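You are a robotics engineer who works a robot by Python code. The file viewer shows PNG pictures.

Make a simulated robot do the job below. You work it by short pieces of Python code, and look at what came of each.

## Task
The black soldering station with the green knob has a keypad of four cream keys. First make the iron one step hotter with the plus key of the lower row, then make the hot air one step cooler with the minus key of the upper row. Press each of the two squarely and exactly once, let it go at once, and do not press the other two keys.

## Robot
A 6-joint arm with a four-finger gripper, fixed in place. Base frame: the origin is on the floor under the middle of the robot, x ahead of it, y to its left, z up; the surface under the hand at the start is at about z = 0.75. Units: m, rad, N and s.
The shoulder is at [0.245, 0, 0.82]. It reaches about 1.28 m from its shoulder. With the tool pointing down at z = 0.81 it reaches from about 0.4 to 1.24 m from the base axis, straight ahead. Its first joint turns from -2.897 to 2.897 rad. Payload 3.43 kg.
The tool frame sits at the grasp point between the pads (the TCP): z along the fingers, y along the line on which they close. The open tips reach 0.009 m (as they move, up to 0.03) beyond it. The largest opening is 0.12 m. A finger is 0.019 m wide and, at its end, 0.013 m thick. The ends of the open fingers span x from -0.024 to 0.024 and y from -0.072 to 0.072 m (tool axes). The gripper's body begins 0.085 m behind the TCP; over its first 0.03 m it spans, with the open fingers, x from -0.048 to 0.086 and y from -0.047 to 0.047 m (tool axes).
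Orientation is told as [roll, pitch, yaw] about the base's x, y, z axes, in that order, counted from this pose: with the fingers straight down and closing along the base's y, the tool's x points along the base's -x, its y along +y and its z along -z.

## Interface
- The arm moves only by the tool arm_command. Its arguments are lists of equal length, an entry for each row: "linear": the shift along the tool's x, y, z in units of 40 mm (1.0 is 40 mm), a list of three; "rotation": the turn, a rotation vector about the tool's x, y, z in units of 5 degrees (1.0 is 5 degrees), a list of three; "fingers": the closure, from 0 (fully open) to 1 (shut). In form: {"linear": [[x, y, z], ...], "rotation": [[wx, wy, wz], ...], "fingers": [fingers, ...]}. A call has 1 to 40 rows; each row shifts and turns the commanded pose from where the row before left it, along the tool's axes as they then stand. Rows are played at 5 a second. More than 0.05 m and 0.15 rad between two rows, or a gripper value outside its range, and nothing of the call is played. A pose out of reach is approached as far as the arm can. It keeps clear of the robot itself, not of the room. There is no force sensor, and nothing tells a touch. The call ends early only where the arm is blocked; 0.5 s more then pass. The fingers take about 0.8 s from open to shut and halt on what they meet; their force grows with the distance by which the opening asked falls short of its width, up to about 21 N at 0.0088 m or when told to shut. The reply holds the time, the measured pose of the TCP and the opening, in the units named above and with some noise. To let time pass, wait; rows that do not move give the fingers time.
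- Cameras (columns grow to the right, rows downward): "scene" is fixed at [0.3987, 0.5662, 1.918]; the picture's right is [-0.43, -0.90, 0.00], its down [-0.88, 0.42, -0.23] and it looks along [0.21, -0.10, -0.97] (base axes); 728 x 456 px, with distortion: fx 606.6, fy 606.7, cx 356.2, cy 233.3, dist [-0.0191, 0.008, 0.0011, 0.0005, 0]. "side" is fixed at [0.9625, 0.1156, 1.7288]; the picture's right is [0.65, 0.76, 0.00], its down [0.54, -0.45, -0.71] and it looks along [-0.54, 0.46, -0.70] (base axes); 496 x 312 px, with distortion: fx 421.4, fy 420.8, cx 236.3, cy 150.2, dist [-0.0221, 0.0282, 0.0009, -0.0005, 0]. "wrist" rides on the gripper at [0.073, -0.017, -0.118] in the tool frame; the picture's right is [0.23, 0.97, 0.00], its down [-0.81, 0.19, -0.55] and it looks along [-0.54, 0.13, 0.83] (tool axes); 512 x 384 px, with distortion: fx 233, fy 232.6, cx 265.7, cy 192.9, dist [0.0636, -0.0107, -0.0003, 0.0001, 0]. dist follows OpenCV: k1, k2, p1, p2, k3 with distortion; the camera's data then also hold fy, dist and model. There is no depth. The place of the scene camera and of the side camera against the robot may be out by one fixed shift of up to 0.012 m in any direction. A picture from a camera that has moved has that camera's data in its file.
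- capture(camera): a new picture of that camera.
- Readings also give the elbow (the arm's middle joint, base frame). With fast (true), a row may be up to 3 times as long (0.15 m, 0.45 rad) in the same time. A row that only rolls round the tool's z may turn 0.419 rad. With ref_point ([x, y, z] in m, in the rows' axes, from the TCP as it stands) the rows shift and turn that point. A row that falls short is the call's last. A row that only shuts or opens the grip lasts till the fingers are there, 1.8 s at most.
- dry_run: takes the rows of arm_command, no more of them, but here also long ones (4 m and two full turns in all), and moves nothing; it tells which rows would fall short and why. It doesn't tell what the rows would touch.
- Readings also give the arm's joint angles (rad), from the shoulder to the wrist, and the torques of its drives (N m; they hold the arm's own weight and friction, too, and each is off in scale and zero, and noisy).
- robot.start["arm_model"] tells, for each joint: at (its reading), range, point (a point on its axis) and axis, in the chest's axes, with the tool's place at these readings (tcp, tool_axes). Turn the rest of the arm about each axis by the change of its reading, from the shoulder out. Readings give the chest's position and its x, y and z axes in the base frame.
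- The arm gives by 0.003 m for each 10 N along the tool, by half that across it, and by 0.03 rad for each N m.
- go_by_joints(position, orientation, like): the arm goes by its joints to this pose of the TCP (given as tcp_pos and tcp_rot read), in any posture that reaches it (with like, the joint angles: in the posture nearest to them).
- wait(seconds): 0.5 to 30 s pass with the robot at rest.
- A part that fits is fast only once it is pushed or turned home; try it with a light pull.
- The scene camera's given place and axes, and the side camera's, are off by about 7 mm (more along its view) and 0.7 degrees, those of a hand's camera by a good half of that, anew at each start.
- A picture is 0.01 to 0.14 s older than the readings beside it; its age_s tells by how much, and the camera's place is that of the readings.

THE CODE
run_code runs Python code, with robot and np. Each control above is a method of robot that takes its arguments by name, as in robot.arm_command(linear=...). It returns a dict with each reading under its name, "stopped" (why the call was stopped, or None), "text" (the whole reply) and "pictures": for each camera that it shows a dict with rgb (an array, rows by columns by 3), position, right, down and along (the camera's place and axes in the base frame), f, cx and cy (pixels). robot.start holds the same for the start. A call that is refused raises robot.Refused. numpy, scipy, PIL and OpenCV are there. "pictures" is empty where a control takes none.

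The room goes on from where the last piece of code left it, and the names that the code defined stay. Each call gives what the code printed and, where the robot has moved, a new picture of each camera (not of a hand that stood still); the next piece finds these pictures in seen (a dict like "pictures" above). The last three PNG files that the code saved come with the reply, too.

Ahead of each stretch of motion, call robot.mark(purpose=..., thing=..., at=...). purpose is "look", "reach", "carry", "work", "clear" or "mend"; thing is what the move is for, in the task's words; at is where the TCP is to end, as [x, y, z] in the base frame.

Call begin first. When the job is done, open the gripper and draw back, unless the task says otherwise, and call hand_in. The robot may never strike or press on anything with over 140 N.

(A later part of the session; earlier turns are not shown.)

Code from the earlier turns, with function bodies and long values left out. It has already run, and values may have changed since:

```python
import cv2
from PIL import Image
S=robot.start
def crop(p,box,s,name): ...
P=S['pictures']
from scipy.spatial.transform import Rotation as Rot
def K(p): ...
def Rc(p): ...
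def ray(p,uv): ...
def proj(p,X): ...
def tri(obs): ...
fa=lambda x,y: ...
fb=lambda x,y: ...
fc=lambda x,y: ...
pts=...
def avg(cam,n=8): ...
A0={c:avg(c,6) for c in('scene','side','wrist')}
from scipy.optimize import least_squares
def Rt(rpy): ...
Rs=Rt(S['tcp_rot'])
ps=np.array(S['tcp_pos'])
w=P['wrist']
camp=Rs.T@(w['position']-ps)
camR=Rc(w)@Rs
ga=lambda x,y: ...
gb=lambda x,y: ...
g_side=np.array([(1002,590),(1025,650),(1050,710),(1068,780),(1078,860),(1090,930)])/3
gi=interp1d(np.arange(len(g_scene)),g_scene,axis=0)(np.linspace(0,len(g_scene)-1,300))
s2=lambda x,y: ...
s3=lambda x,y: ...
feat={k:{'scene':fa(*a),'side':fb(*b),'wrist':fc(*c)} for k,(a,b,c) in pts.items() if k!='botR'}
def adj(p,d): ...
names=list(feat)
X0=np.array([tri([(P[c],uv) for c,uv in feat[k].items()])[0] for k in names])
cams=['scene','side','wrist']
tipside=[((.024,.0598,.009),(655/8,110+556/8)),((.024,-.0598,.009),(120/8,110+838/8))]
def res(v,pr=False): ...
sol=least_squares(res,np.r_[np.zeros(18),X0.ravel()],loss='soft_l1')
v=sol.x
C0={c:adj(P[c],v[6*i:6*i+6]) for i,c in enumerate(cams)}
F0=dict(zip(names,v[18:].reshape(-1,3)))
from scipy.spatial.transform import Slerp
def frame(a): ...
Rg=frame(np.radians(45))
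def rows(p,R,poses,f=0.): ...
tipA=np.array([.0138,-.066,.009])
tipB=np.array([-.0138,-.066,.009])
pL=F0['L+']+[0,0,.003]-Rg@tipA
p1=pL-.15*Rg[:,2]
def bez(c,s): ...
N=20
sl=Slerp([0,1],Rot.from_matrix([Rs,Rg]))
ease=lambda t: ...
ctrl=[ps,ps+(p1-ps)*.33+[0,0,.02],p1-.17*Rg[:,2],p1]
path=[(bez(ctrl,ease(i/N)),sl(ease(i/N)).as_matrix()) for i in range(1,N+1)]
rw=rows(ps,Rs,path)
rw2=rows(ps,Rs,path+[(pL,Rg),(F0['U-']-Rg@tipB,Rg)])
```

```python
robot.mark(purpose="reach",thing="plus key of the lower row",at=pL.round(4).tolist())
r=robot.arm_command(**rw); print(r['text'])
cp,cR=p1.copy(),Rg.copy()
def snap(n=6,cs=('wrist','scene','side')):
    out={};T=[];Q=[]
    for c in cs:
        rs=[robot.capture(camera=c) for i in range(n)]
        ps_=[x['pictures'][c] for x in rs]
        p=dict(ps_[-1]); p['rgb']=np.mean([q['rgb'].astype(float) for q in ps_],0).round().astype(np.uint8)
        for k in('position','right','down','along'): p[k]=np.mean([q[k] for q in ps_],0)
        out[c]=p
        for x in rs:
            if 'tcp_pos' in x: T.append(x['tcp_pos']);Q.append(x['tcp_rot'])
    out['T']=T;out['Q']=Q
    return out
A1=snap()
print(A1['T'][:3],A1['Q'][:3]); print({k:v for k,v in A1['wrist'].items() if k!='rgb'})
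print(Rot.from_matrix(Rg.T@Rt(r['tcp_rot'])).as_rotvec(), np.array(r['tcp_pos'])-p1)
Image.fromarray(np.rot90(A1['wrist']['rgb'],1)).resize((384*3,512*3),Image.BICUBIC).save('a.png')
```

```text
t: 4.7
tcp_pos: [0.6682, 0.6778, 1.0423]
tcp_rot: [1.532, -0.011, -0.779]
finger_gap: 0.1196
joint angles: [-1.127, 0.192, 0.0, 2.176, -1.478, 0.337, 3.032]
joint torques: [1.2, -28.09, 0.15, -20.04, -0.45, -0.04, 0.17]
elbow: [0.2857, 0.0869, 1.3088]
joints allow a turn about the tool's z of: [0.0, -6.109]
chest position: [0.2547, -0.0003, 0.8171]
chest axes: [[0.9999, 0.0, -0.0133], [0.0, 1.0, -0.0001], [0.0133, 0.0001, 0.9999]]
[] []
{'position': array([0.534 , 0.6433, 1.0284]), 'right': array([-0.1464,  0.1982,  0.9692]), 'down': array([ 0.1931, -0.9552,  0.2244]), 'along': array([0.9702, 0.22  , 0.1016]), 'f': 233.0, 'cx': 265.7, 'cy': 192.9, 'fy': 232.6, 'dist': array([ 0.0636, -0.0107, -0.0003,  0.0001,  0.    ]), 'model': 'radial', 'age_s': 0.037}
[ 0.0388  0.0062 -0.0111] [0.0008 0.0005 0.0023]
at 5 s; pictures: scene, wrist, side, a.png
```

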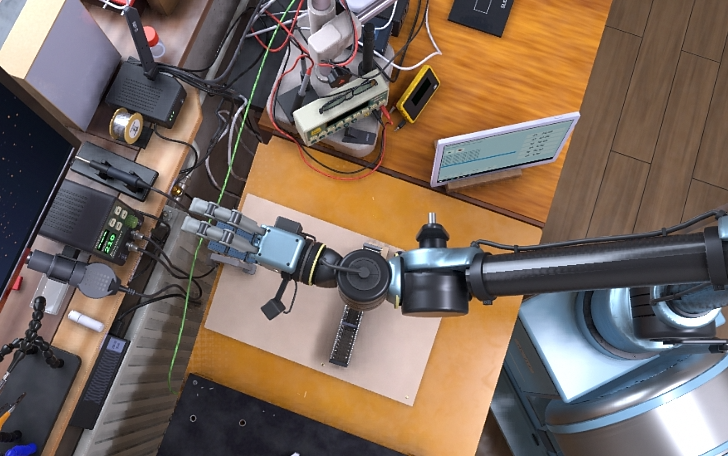

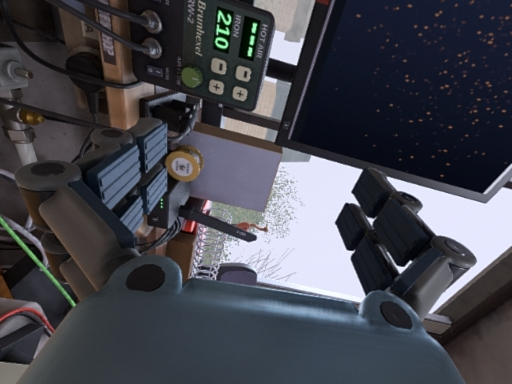

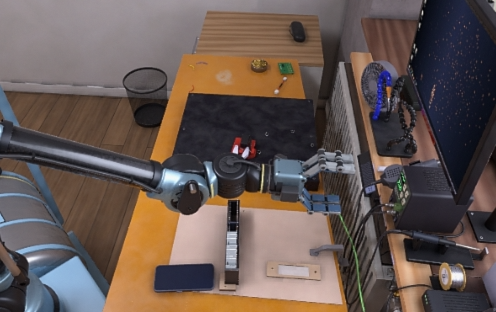

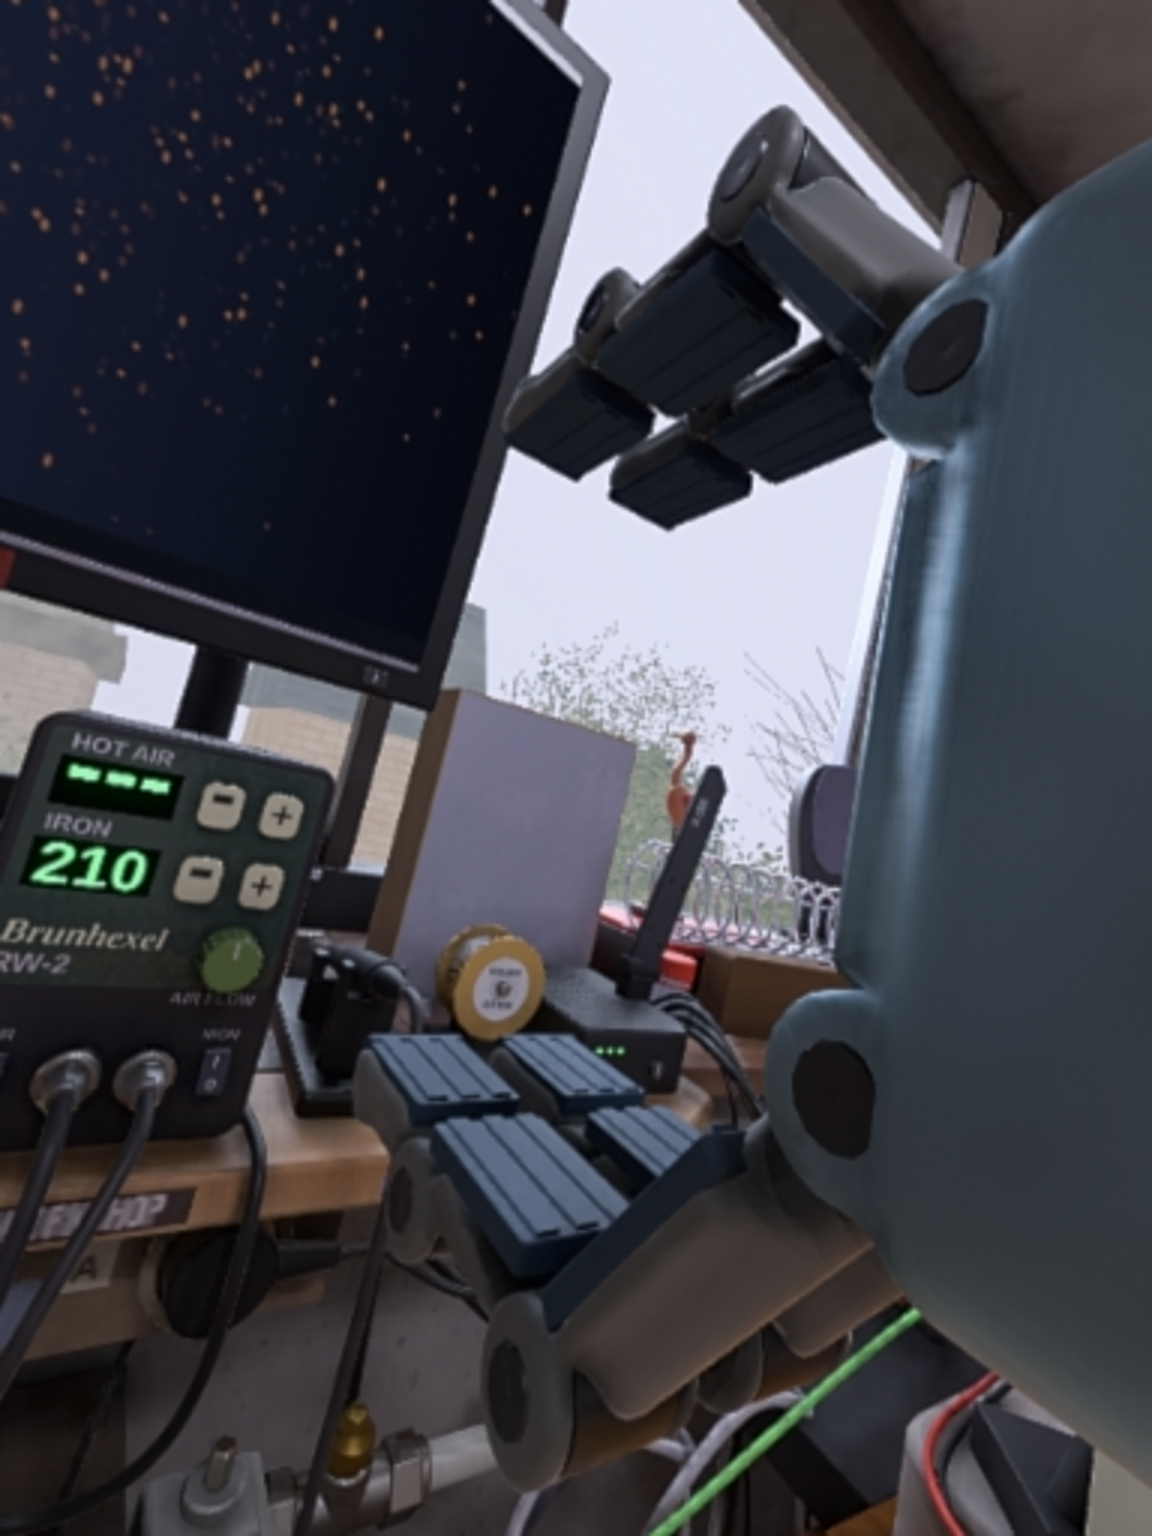

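```python
am=S['arm_model']; at=np.array(am['at']); pt=np.array(am['point']); ax=np.array(am['axis'])
print(robot.capture(camera='wrist').keys())
Cp=np.array(S['chest position']); Ca=np.array(S['chest axes']).T
def mk(s2,s4):
    a=ax.copy(); a[1]=s2*ax[5]; a[3]=s4*ax[5]; return a
def fk(q,a):
    p=np.array(am['tcp']); R=np.array(am['tool_axes']).T
    for i in range(6,-1,-1):
        if i==2: continue
        Q=Rot.from_rotvec(a[i]/np.linalg.norm(a[i])*(q[i]-at[i])).as_matrix(); p=pt[i]+Q@(p-pt[i]); R=Q@R
    return Cp+Ca@p,Ca@R
q1=np.array(r['joint angles'])
for s2_ in(1,-1):
  for s4 in(1,-1):
    p,R=fk(q1,mk(s2_,s4)); print(s2_,s4,p-r['tcp_pos'],Rot.from_matrix(R.T@Rt(r['tcp_rot'])).as_rotvec())
```

```text
dict_keys(['stopped', 'text', 'taken', 'pictures'])
1 1 [-0.3206 -0.6616 -0.4825] [-1.7469  0.0072  0.6179]
1 -1 [-0.0242 -0.018   0.6029] [ 0.2183 -0.0008 -0.0623]
-1 1 [-0.2381 -0.4818 -0.1449] [-0.2022  0.0009  0.0841]
-1 -1 [-0.7271 -1.4986  0.4932] [ 1.7604 -0.0071 -0.6035]
at 5 s; pictures: none, as the robot has not moved
```

```python
def ori(q):
    R=np.array(am['tool_axes']).T
    for i in(6,5,4,0): R=Rot.from_rotvec(ax[i]/np.linalg.norm(ax[i])*(q[i]-at[i])).as_matrix()@R
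    return Ca@R
print('ori check',Rot.from_matrix(ori(q1).T@Rt(r['tcp_rot'])).as_rotvec())
def rect(p,O,Rp,ur=(-.085,.035),vr=(-.05,.06),s=8000,interp=cv2.INTER_CUBIC):
    u=np.arange(ur[0],ur[1],1/s); v_=np.arange(vr[1],vr[0],-1/s); U,V=np.meshgrid(u,v_)
    X=O+U.reshape(-1,1)*(-Rp[:,0])+V.reshape(-1,1)*Rp[:,1]
    Y=(X-p['position'])@Rc(p).T; x=Y[:,0]/Y[:,2]; y=Y[:,1]/Y[:,2]; k1,k2,p1_,p2_,k3=p['dist']; r2=x*x+y*y; g=1+k1*r2+k2*r2**2
    xd=x*g+2*p1_*x*y+p2_*(r2+2*x*x); yd=y*g+p1_*(r2+2*y*y)+2*p2_*x*y
    return cv2.remap(p['rgb'],(xd*p['f']+p['cx']).reshape(U.shape).astype('f4'),(yd*p['fy']+p['cy']).reshape(U.shape).astype('f4'),interp)
Image.fromarray(rect(A1['wrist'],F0['L+'],Rg)).save('a.png')
crop(A1['wrist'],(170,40,280,120),10,'b.png')
def keyc(p,guess,rad,thr=None):
    g=p['rgb'].astype(float); x0,y0=int(guess[0]-rad),int(guess[1]-rad); n=int(2*rad+1)
    sub=cv2.resize(g[y0:y0+n,x0:x0+n,0],None,fx=8,fy=8,interpolation=cv2.INTER_CUBIC)
    t=thr or (np.percentile(sub,95)+np.percentile(sub,10))/2
    m=(sub>t).astype('u1'); cs,_=cv2.findContours(m,cv2.RETR_EXTERNAL,cv2.CHAIN_APPROX_NONE)
    c=max(cs,key=cv2.contourArea); M=cv2.moments(c)
    return np.array([(M['m10']/M['m00']+.5)/8-.5+x0,(M['m01']/M['m00']+.5)/8-.5+y0]),M['m00']/64
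kw1={k:keyc(A1['wrist'],g,11) for k,g in {'U+':(239.5,93.5),'U-':(243,73.5),'L+':(216,87),'L-':(218.5,66)}.items()}
for k in kw1:
    print(k,kw1[k],proj(A1['wrist'],F0[k])[0],tri([(A1['wrist'],tuple(kw1[k][0]))]+[(C0[c],feat[k][c]) for c in('scene','side')]))
```

```text
ori check [0.008  0.0001 0.011 ]
U+ (array([239.4487,  93.2698]), 166.890625) [234.7566  92.579 ] (array([0.7693, 0.7987, 1.0004]), [0.002, 0.0011, 0.0021])
U- (array([242.8446,  73.2716]), 189.1796875) [238.1549  71.7536] (array([0.7549, 0.8129, 1.0006]), [0.0017, 0.0011, 0.002])
L+ (array([216.0632,  86.6575]), 172.6875) [211.252   85.9535] (array([0.7695, 0.7986, 0.9747]), [0.0019, 0.0007, 0.002])
L- (array([218.3722,  65.8121]), 198.765625) [213.6088  64.9443] (array([0.7552, 0.8129, 0.9745]), [0.002, 0.0008, 0.0023])
at 5 s; pictures: a.png, b.png
```

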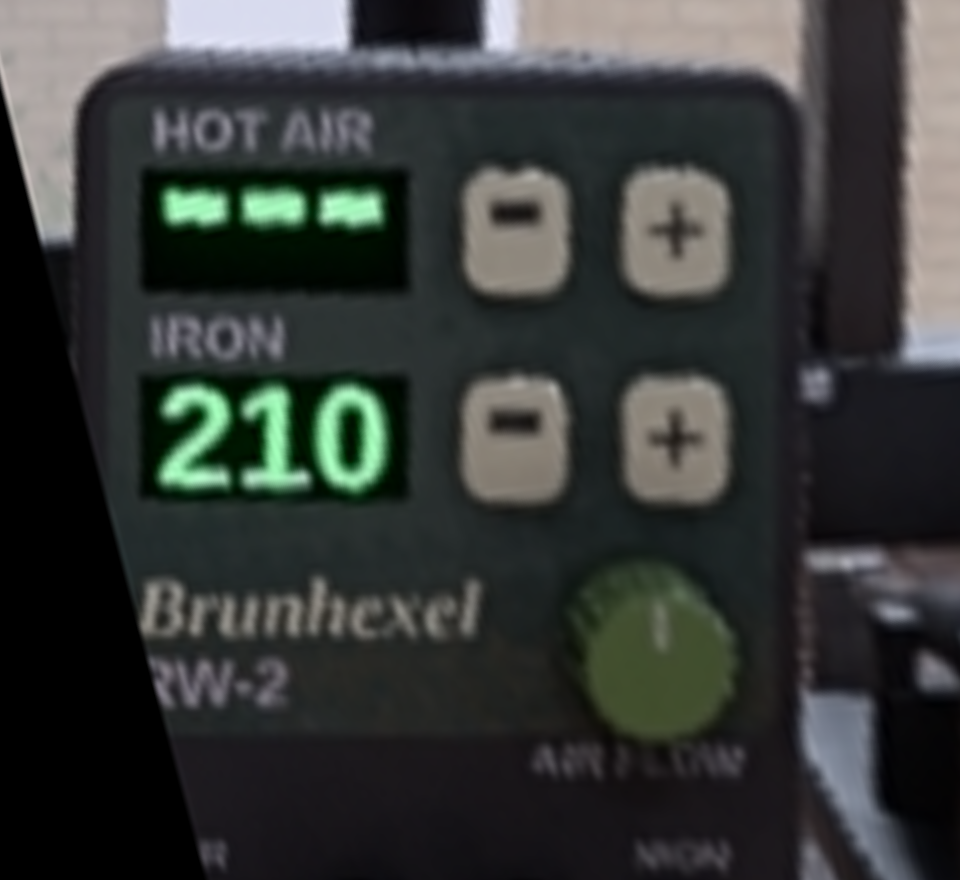

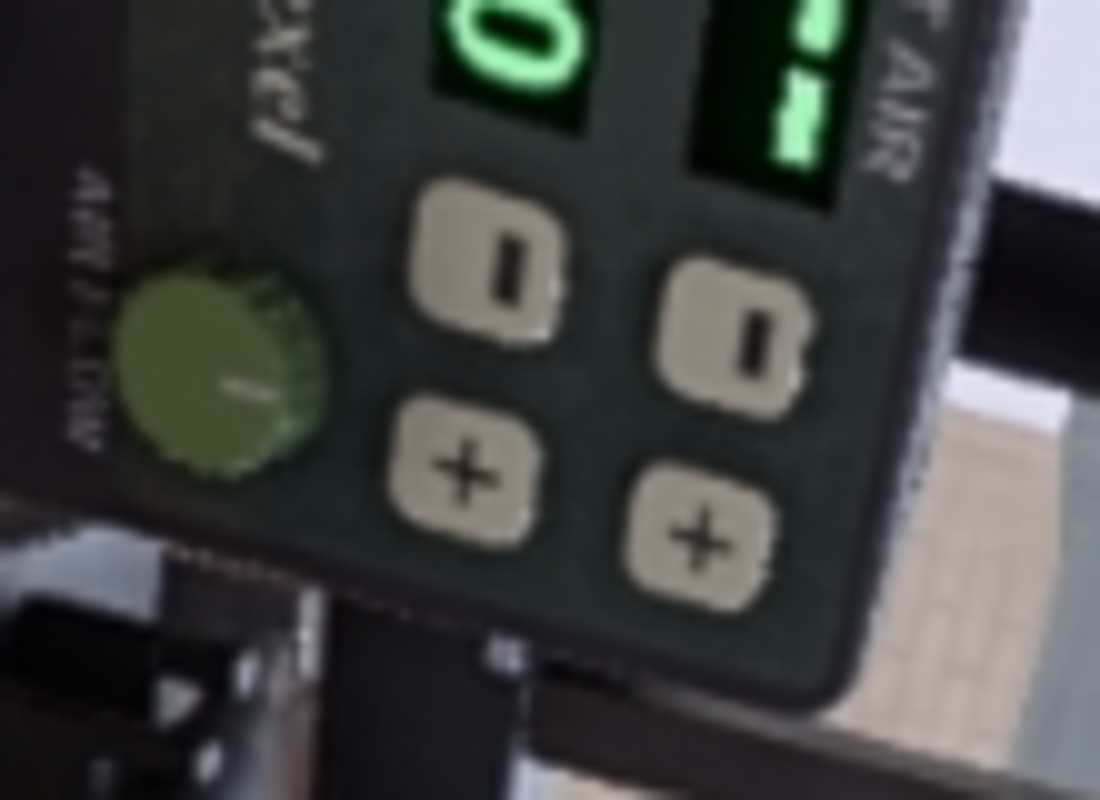

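```python
Rr=Rg@Rot.from_rotvec([0,0,-.17]).as_matrix()
kL=np.array([.7695,.7986,.9765])
def line(p,R,q,Q,N):
    sl=Slerp([0,1],Rot.from_matrix([R,Q])); return [(p+(q-p)*ease(i/N),sl(ease(i/N)).as_matrix()) for i in range(1,N+1)]
def go(poses):
    global cp,cR
    r=robot.arm_command(**rows(cp,cR,poses)); cp,cR=poses[-1]
    print(r['text']); print('stopped',r['stopped'],'err(tool axes)',cR.T@(np.array(r['tcp_pos'])-cp),Rot.from_matrix(cR.T@Rt(r['tcp_rot'])).as_rotvec())
    return r
p2=kL-Rr@tipA-.065*Rr[:,2]
r2=go(line(cp,cR,p2,Rr,6))
A2=snap()
def toolpose(p):
    R=Rc(p).T@camR; u,_,vt=np.linalg.svd(R); R=u@vt
    return p['position']-R@camp,R
for A in(A1,A2):
    t,R=toolpose(A['wrist']); print(t,Rot.from_matrix(Rr.T@R).as_rotvec())
Image.fromarray(rect(A2['wrist'],kL,Rg)).save('a.png')
Image.fromarray(np.rot90(A2['wrist']['rgb'],1)).resize((384*3,512*3),Image.BICUBIC).save('b.png')
```

```text
t: 6.8
tcp_pos: [0.7169, 0.7442, 1.0458]
tcp_rot: [1.572, -0.17, -0.791]
finger_gap: 0.1196
joint angles: [-1.108, 0.342, 0.0, 2.135, -1.599, 0.325, 2.99]
joint torques: [1.08, -33.91, 0.3, -20.39, -0.38, 0.21, 0.18]
elbow: [0.3209, 0.1502, 1.286]
joints allow a turn about the tool's z of: [0.0, -5.934]
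chest position: [0.2547, -0.0003, 0.8172]
chest axes: [[0.9999, 0.0, -0.0133], [0.0, 1.0, -0.0001], [0.0133, 0.0001, 0.9999]]
stopped None err(tool axes) [ 0.0008  0.0021 -0.0017] [-0.0003 -0.0055 -0.    ]
[0.6695 0.6763 1.042 ] [0.0392 0.0116 0.1555]
[0.7185 0.7438 1.0459] [-0.0015 -0.0022 -0.0003]
at 7 s; pictures: scene, wrist, side, a.png, b.png
```

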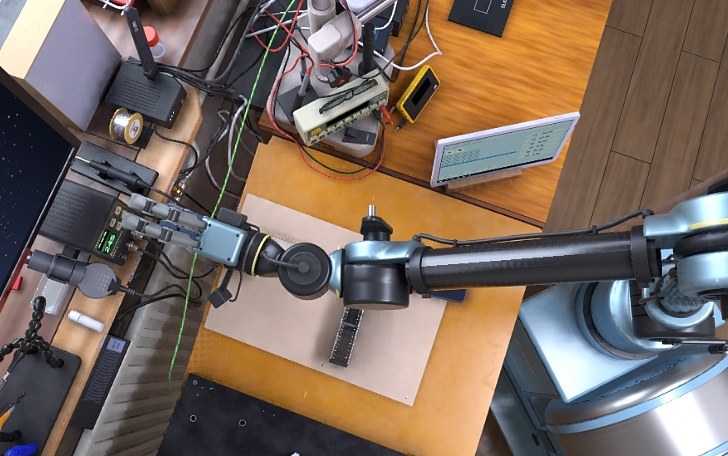

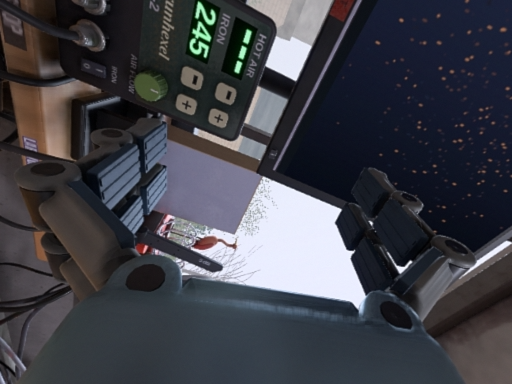

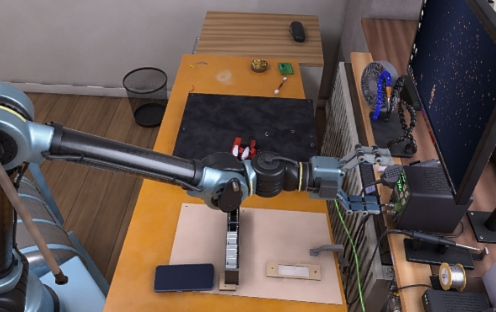

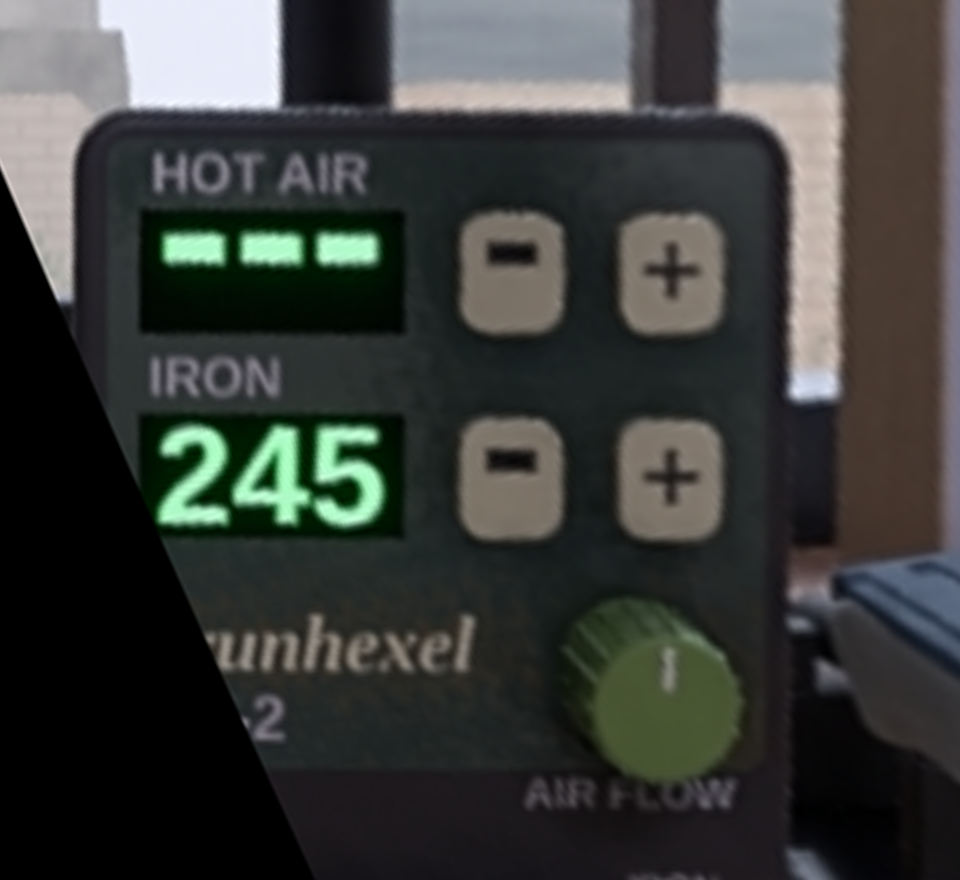

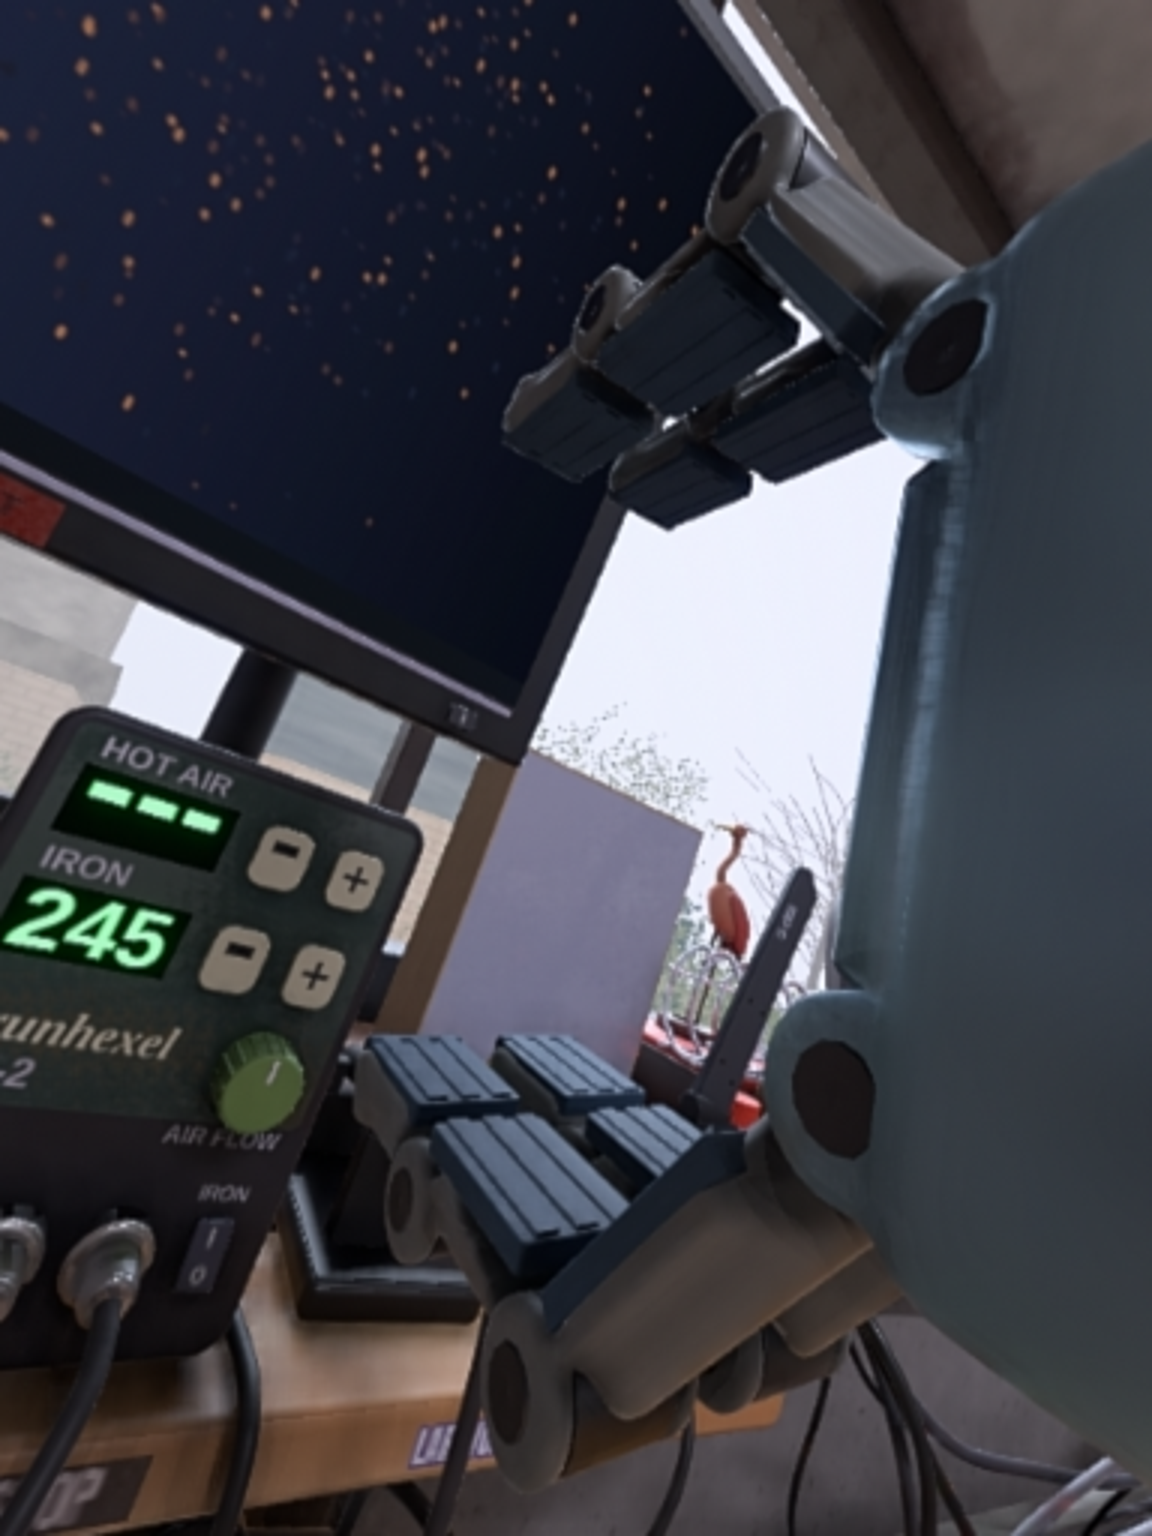

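```python
print([robot.capture(camera='wrist')['pictures']['wrist']['position'] for i in range(4)])
def rect2X(O,Rp,x,y,ur=(-.085,.035),vr=(-.05,.06),s=8000):
    return O+(ur[0]+x/s)*(-Rp[:,0])+(vr[1]-y/s)*Rp[:,1]
def blob(img,c,hw,hh,dark=True,ch=0):
    x0,y0=int(c[0]-hw),int(c[1]-hh); g=img[y0:y0+2*hh+1,x0:x0+2*hw+1,ch].astype(float)
    if dark: g=-g
    lo,hi=np.percentile(g,20),np.percentile(g,98); w_=np.clip((g-lo)/(hi-lo)-.25,0,.6)
    Y,X=np.mgrid[:g.shape[0],:g.shape[1]]; return np.array([(w_*X).sum()/w_.sum()+x0,(w_*Y).sum()/w_.sum()+y0])
G={'L+':(671,477,36,40,True,0),'U+':(671,270,36,40,True,0),'L-':(511,461,36,24,True,0),'U-':(511,254,36,24,True,0),
   'd1':(193,248,38,28,False,1),'d2':(271,248,38,28,False,1),'d3':(348,248,38,28,False,1),'HOT':(200,173,58,28,False,0),'AIR':(322,173,55,28,False,0),'IRON':(215,378,75,28,False,0)}
def feats(p,O,off=(0,0),keys=G):
    im=rect(p,O,Rg); out={}
    for k in keys:
        x,y,hw,hh,dk,ch=G[k]; c=np.array([x+off[0],y+off[1]])
        for it in range(4): c=blob(im,np.round(c),hw,hh,dk,ch)
        out[k]=proj(p,rect2X(O,Rg,*c))[0]; print(k,c.round(1),end='; ')
    print(); return out
f1=feats(A1['wrist'],F0['L+'],(3,-40)); f2=feats(A2['wrist'],kL)
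for k in G:
    X,e=tri([(A1['wrist'],tuple(f1[k])),(A2['wrist'],tuple(f2[k]))]); print(k,Rg.T@(X-kL)*1000,e)
def pair(A,B,box,s):
    a=[Image.fromarray(q['rgb']).crop(box).resize(((box[2]-box[0])*s,(box[3]-box[1])*s),Image.BICUBIC) for q in(A,B)]
    im=Image.new('RGB',(a[0].width*2,a[0].height)); im.paste(a[0],(0,0)); im.paste(a[1],(a[0].width,0)); return im
pair(A1['wrist'],A2['wrist'],(325,160,395,240),12).save('a.png')
pair(A0['wrist'],A2['wrist'],(115,110,185,200),12).save('b.png')
Image.fromarray(np.hstack([rect(C0['scene']|{'rgb':A0['scene']['rgb']},F0['L+'],Rg),rect(C0['wrist']|{'rgb':A0['wrist']['rgb']},F0['L+'],Rg)])).save('c.png')
```

```text
[array([0.5858, 0.71  , 1.0162]), array([0.5858, 0.71  , 1.0162]), array([0.5858, 0.71  , 1.0162]), array([0.5858, 0.71  , 1.0162])]
L+ [674.8 438.5]; U+ [676.5 230.2]; L- [514.9 421.8]; U- [515.1 213. ]; d1 [194.7 207. ]; d2 [273.3 206.8]; d3 [350.4 208.1]; HOT [203.9 129.2]; AIR [329.2 129.9]; IRON [217.2 336.7]; 
L+ [670.9 476.6]; U+ [671.  270.4]; L- [510.9 460.1]; U- [511.7 253.3]; d1 [194. 248.]; d2 [271.  248.3]; d3 [346.3 248.6]; HOT [201.6 172. ]; AIR [323.  173.3]; IRON [213.8 376.1]; 
L+ [1.0775 0.0926 0.2499] [0.0003, 0.0003]
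U+ [ 0.7929 25.9252  0.9086] [0.0002, 0.0002]
L- [20.8672  1.9777  1.2627] [0.0002, 0.0002]
U- [21.1642 28.1921 -0.6794] [0.0002, 0.0002]
d1 [60.8957 29.2023 -5.0538] [0.0001, 0.0001]
d2 [51.211  28.9369 -1.393 ] [0.0001, 0.0001]
d3 [41.5799 28.6962  0.58  ] [0.0002, 0.0002]
HOT [59.8062 38.462  -0.701 ] [0.0, 0.0]
AIR [44.0468 38.1918  4.5349] [0.0001, 0.0001]
IRON [58.1553 12.4433  2.3157] [0.0002, 0.0002]
at 7 s; pictures: a.png, b.png, c.png
```

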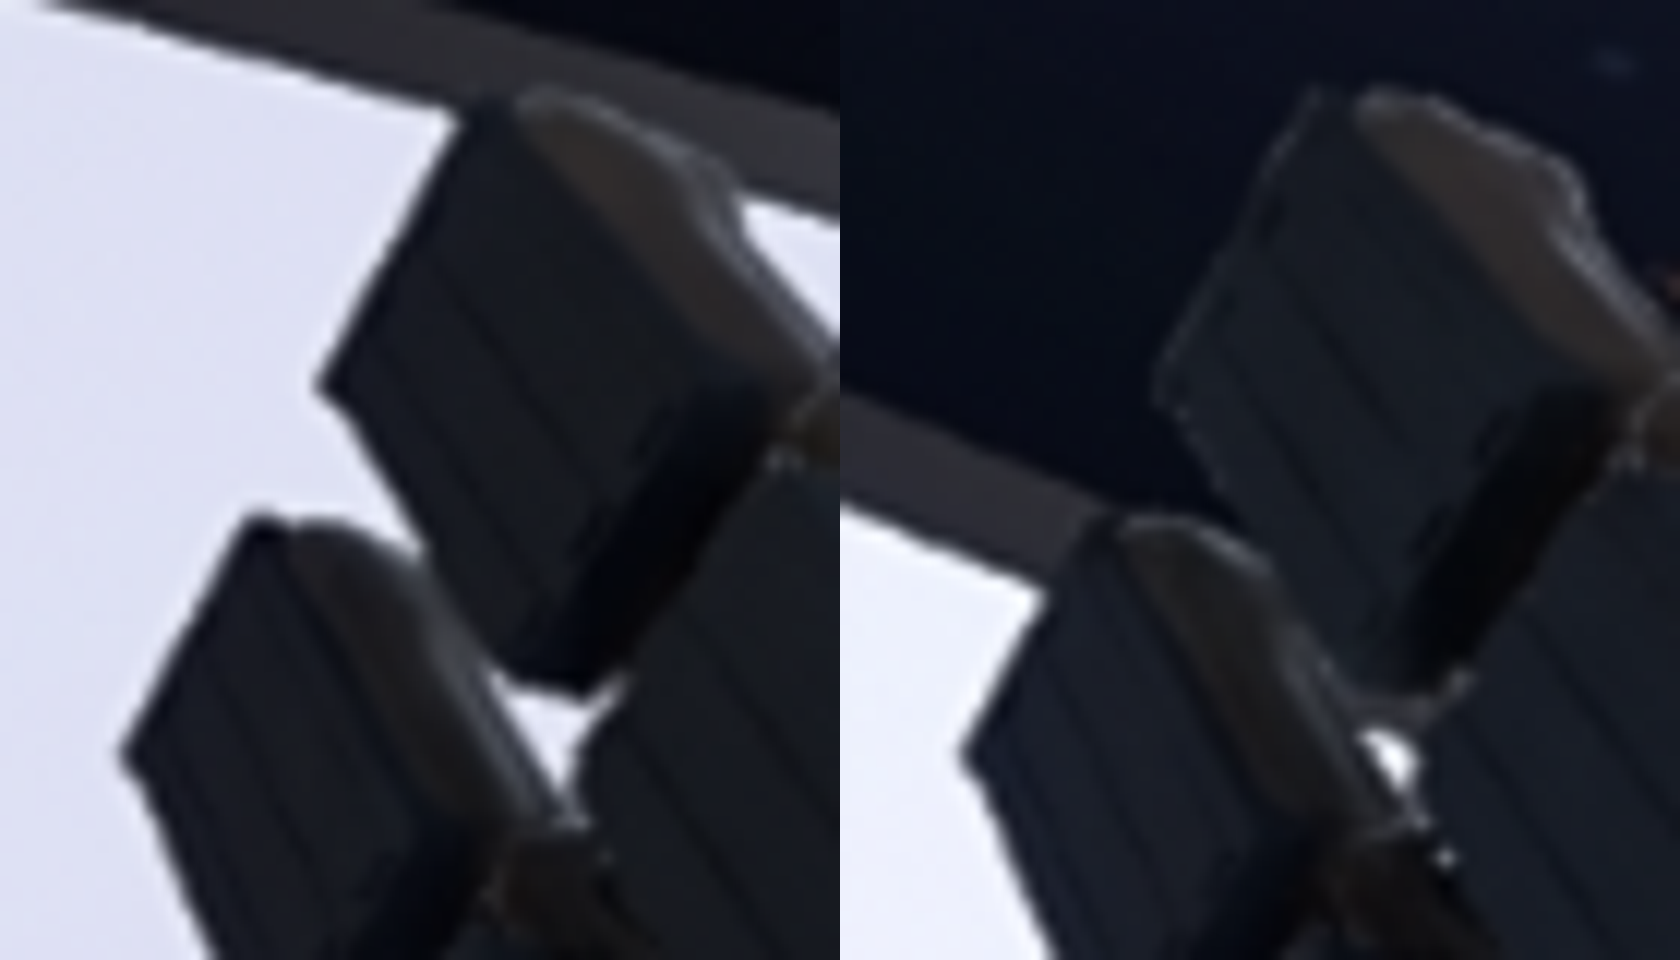

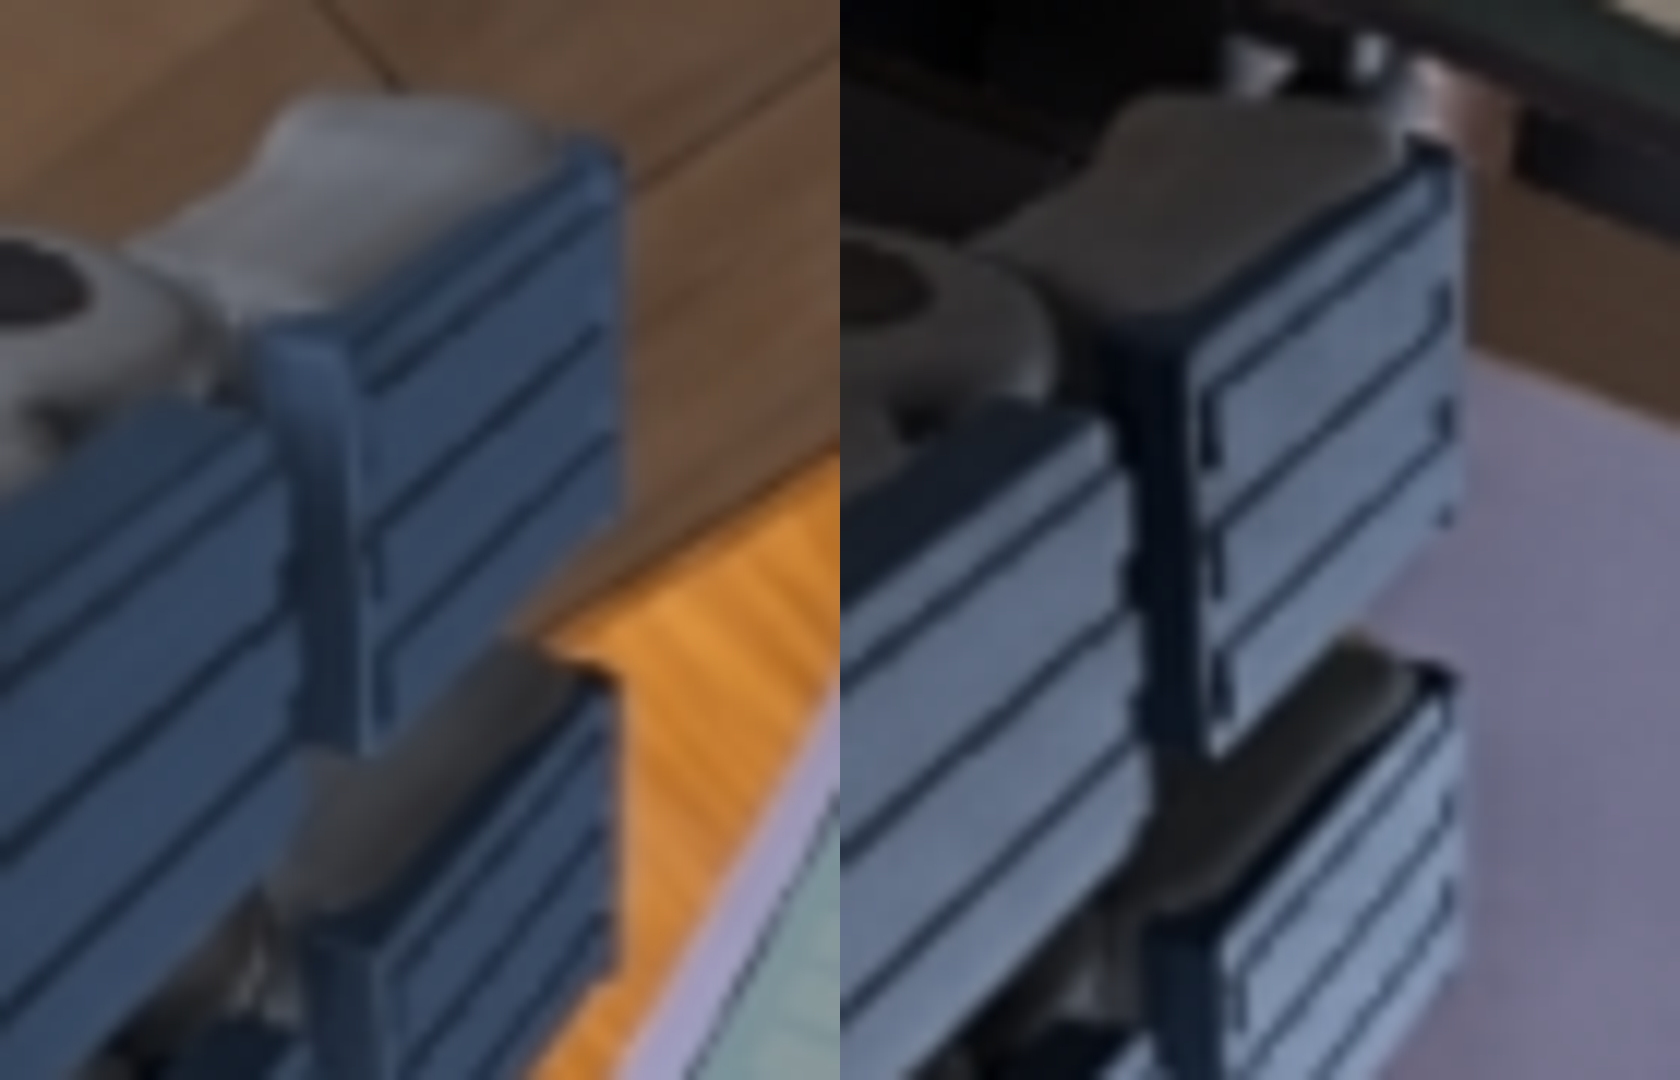

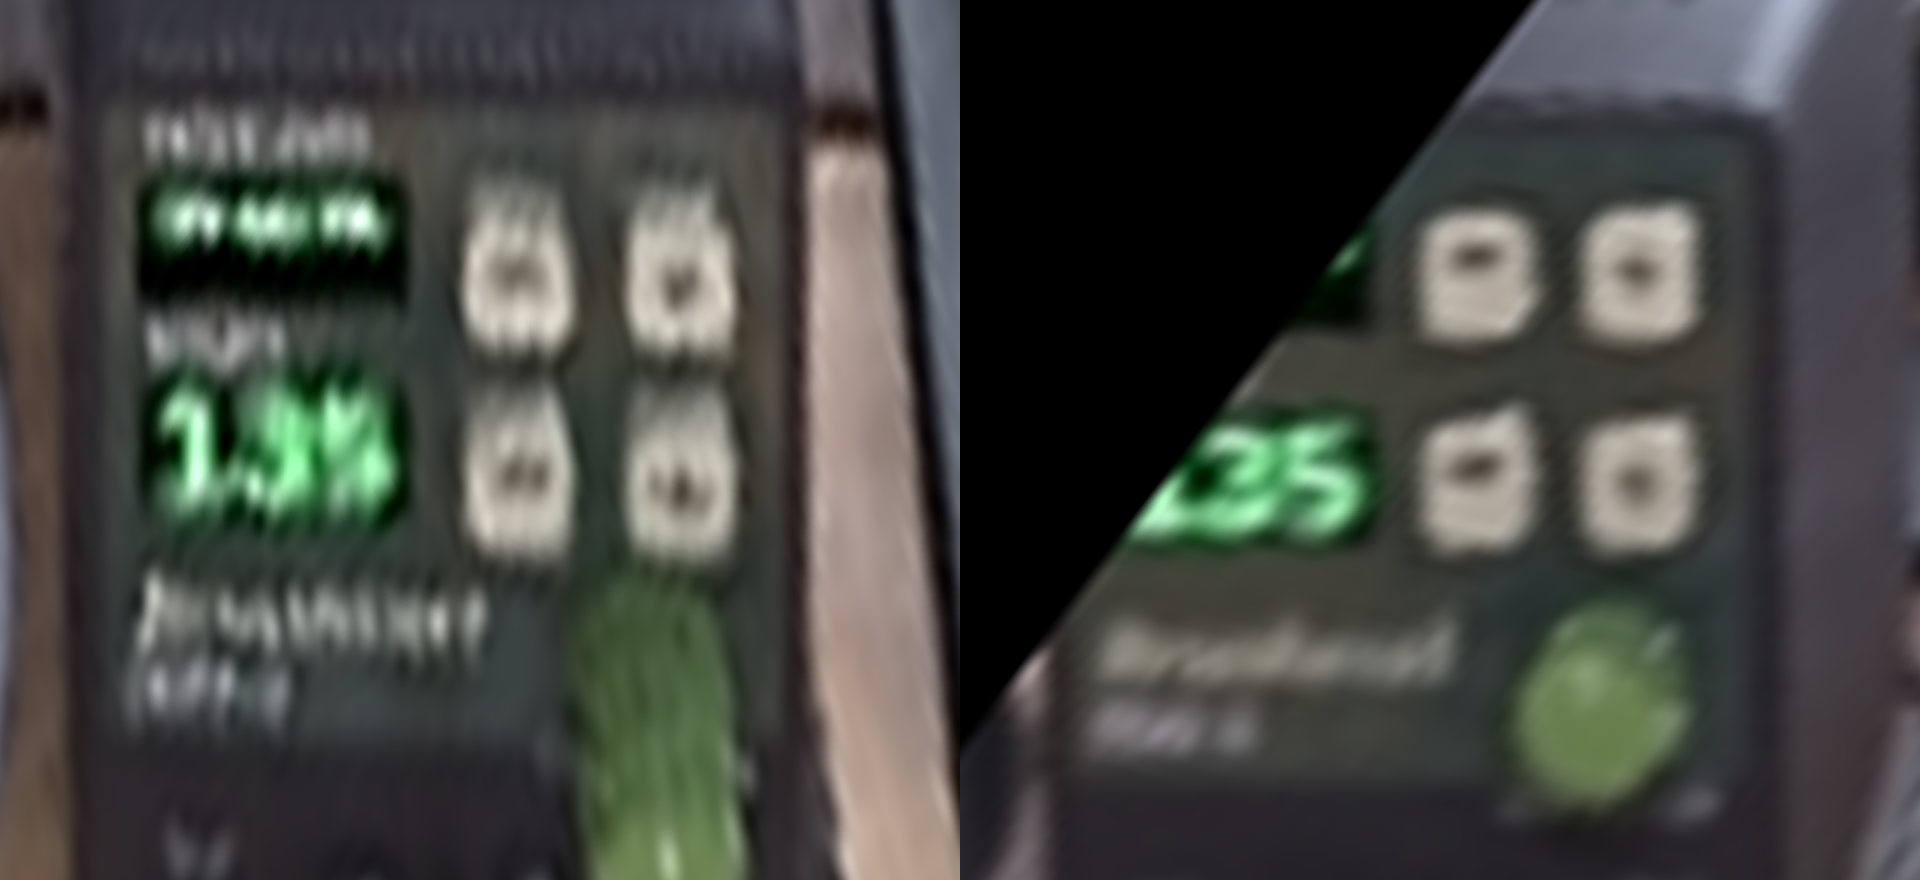

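```python
gu=lambda x,y:(325+(x+.5)/12-.5,160+(y+.5)/12-.5); gl=lambda x,y:(115+(x+.5)/12-.5,110+(y+.5)/12-.5)
padU=[gu(478,92),gu(315,385),gu(250,512),gu(118,752)]; padL=[gl(625,150),gl(627,520),gl(625,682),gl(625,975)]
def wcam(t,R,d):
    q=dict(w); q['position']=t+R@(camp+d[:3]); q['right'],q['down'],q['along']=camR@Rot.from_rotvec(d[3:6]).as_matrix().T@R.T; return q
def padres(d,xo,xi,g=.0598):
    c=wcam(np.zeros(3),np.eye(3),d); xs=[xo,xi,-xi,-xo]
    return (proj(c,np.array([[x,-g,.009] for x in xs]+[[x,g,.009] for x in xs]))-np.array(padL+padU)).ravel()
s=least_squares(lambda v:np.r_[padres(v[:6],v[6],v[7])/.4,v[:3]/.004,v[3:6]/.005],np.r_[np.zeros(6),.023,.005])
print(s.x,s.cost,padres(s.x[:6],*s.x[6:]).round(1))
views=[(A1,f1),(A2,f2)]
KEYS=['L+','U+','L-','U-']; TXT=['HOT','AIR','IRON','d1','d2','d3']
lay0={'L+':(0,0),'U+':(0,.026),'L-':(.02,.002),'U-':(.02,.028),'d1':(.0598,.0287),'d2':(.05,.0287),'d3':(.0405,.0287),'HOT':(.059,.038),'AIR':(.0435,.038),'IRON':(.057,.0125)}
dep={k:0 for k in KEYS}|{k:.003 for k in TXT[:3]}|{k:.0024 for k in TXT[3:]}
def solve(views,sp=.0003,sr=.0012,verbose=True):
    nv=len(views); ks=list(lay0); TP=[toolpose(A['wrist']) for A,f in views]
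    def unpack(v):
        d=v[:6];xo,xi=v[6:8];O=v[8:11];yaw=v[11];lay=v[12:12+2*len(ks)].reshape(-1,2);e=v[12+2*len(ks):].reshape(nv,6); return d,xo,xi,O,yaw,lay,e
    def f(v):
        d,xo,xi,O,yaw,lay,e=unpack(v); Rp=frame(yaw)
        r=[padres(d,xo,xi)/.4,d[:3]/.004,d[3:]/.005,lay[0]/1e-5,[(lay[1][0]-lay[0][0])/.0002,(lay[3][1]-lay[1][1]-.0021)/.0003]]
        for (A,ft),(t,R),ee in zip(views,TP,e):
            c=wcam(t+ee[:3],R@Rot.from_rotvec(ee[3:]).as_matrix(),d)
            for k,l in zip(ks,lay):
                if k in ft: r.append((proj(c,O+Rp@[l[0],l[1],dep[k]])[0]-ft[k])/(.12 if k in KEYS else .3))
            r+=[ee[:3]/sp,ee[3:]/sr]
        return np.concatenate(r)
    v0=np.r_[s.x,kL,np.radians(45),np.array([lay0[k] for k in ks]).ravel(),np.zeros(6*nv)]
    o=least_squares(f,v0,x_scale=1e-3); d,xo,xi,O,yaw,lay,e=unpack(o.x)
    cov=np.linalg.inv(o.jac.T@o.jac); n_=frame(yaw)[:,2]
    t,R=TP[-1]; t=t+e[-1,:3]; R=R@Rot.from_rotvec(e[-1,3:]).as_matrix()
    if verbose: print('cost',o.cost,'cam',d,'pad',xo,xi,'\nO',O,'yaw',np.degrees(yaw),'+-',np.degrees(cov[11,11]**.5),'sd depth',(n_@cov[8:11,8:11]@n_)**.5,'\nlay',lay[:4].ravel(),'\nL+ in tool',R.T@(O-t),'\ne',e)
    return dict(d=d,xo=xo,xi=xi,O=O,yaw=yaw,lay=dict(zip(ks,lay)),t=t,R=R)
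M=solve(views)
```

```text
[ 0.0016  0.0014 -0.0041 -0.0009 -0.0012 -0.0034  0.0234  0.0046] 1.8515464035555702 [-0.   0.2 -0.1  0.   0.1 -0.2 -0.   0.  -0.1 -0.2  0.2 -0.1 -0.1  0.1  0.1  0.2]
cost 3.1287740125358003 cam [ 0.0016  0.0014 -0.0041 -0.0011 -0.0014 -0.0035] pad 0.023390254301321585 0.004557944357946827 
O [0.768  0.7992 0.9778] yaw 42.79806320568398 +- 2.861857361907568 sd depth 0.0022429459768954774 
lay [-0.     -0.     -0.      0.0262  0.0202  0.0019  0.0202  0.0283] 
L+ in tool [ 0.0157 -0.0666  0.0741] 
e [[ 0.     -0.      0.      0.     -0.     -0.0001]
 [-0.      0.     -0.     -0.     -0.      0.0001]]
at 7 s; pictures: none, as the robot has not moved
```

```python
p3=cp+.053*Rr[:,2]-.0004*Rr[:,1]
r3=go(line(cp,cR,p3,Rr,5))
A3=snap()
t,R=toolpose(A3['wrist']); print(t,Rr.T@(t-cp),Rot.from_matrix(Rr.T@R).as_rotvec())
def wc(A,M): return wcam(*toolpose(A['wrist']),M['d'])|{'rgb':A['wrist']['rgb']}
Image.fromarray(rect(wc(A3,M),M['O'],Rg)).save('a.png')
crop(A3['side'],(360,160,440,230),13,'b.png')
crop(A3['scene'],(85,180,165,260),12,'c.png')
```

```text
t: 8.1
tcp_pos: [0.7539, 0.7831, 1.0446]
tcp_rot: [1.57, -0.17, -0.791]
finger_gap: 0.1196
joint angles: [-1.084, 0.433, 0.0, 2.091, -1.6, 0.302, 2.99]
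joint torques: [1.66, -37.95, 0.0, -20.69, -0.46, 0.07, 0.2]
elbow: [0.3419, 0.1869, 1.2699]
joints allow a turn about the tool's z of: [0.0, -5.934]
chest position: [0.2547, -0.0003, 0.8171]
chest axes: [[0.9999, 0.0, -0.0134], [0.0, 1.0, -0.0001], [0.0134, 0.0001, 0.9999]]
stopped None err(tool axes) [ 0.0023  0.0015 -0.001 ] [ 0.0017 -0.0055  0.    ]
[0.7553 0.7824 1.0459] [ 0.0007  0.0026 -0.0004] [ 0.0013 -0.0019  0.0005]
at 8 s; pictures: scene, wrist, side, a.png, b.png, c.png
```

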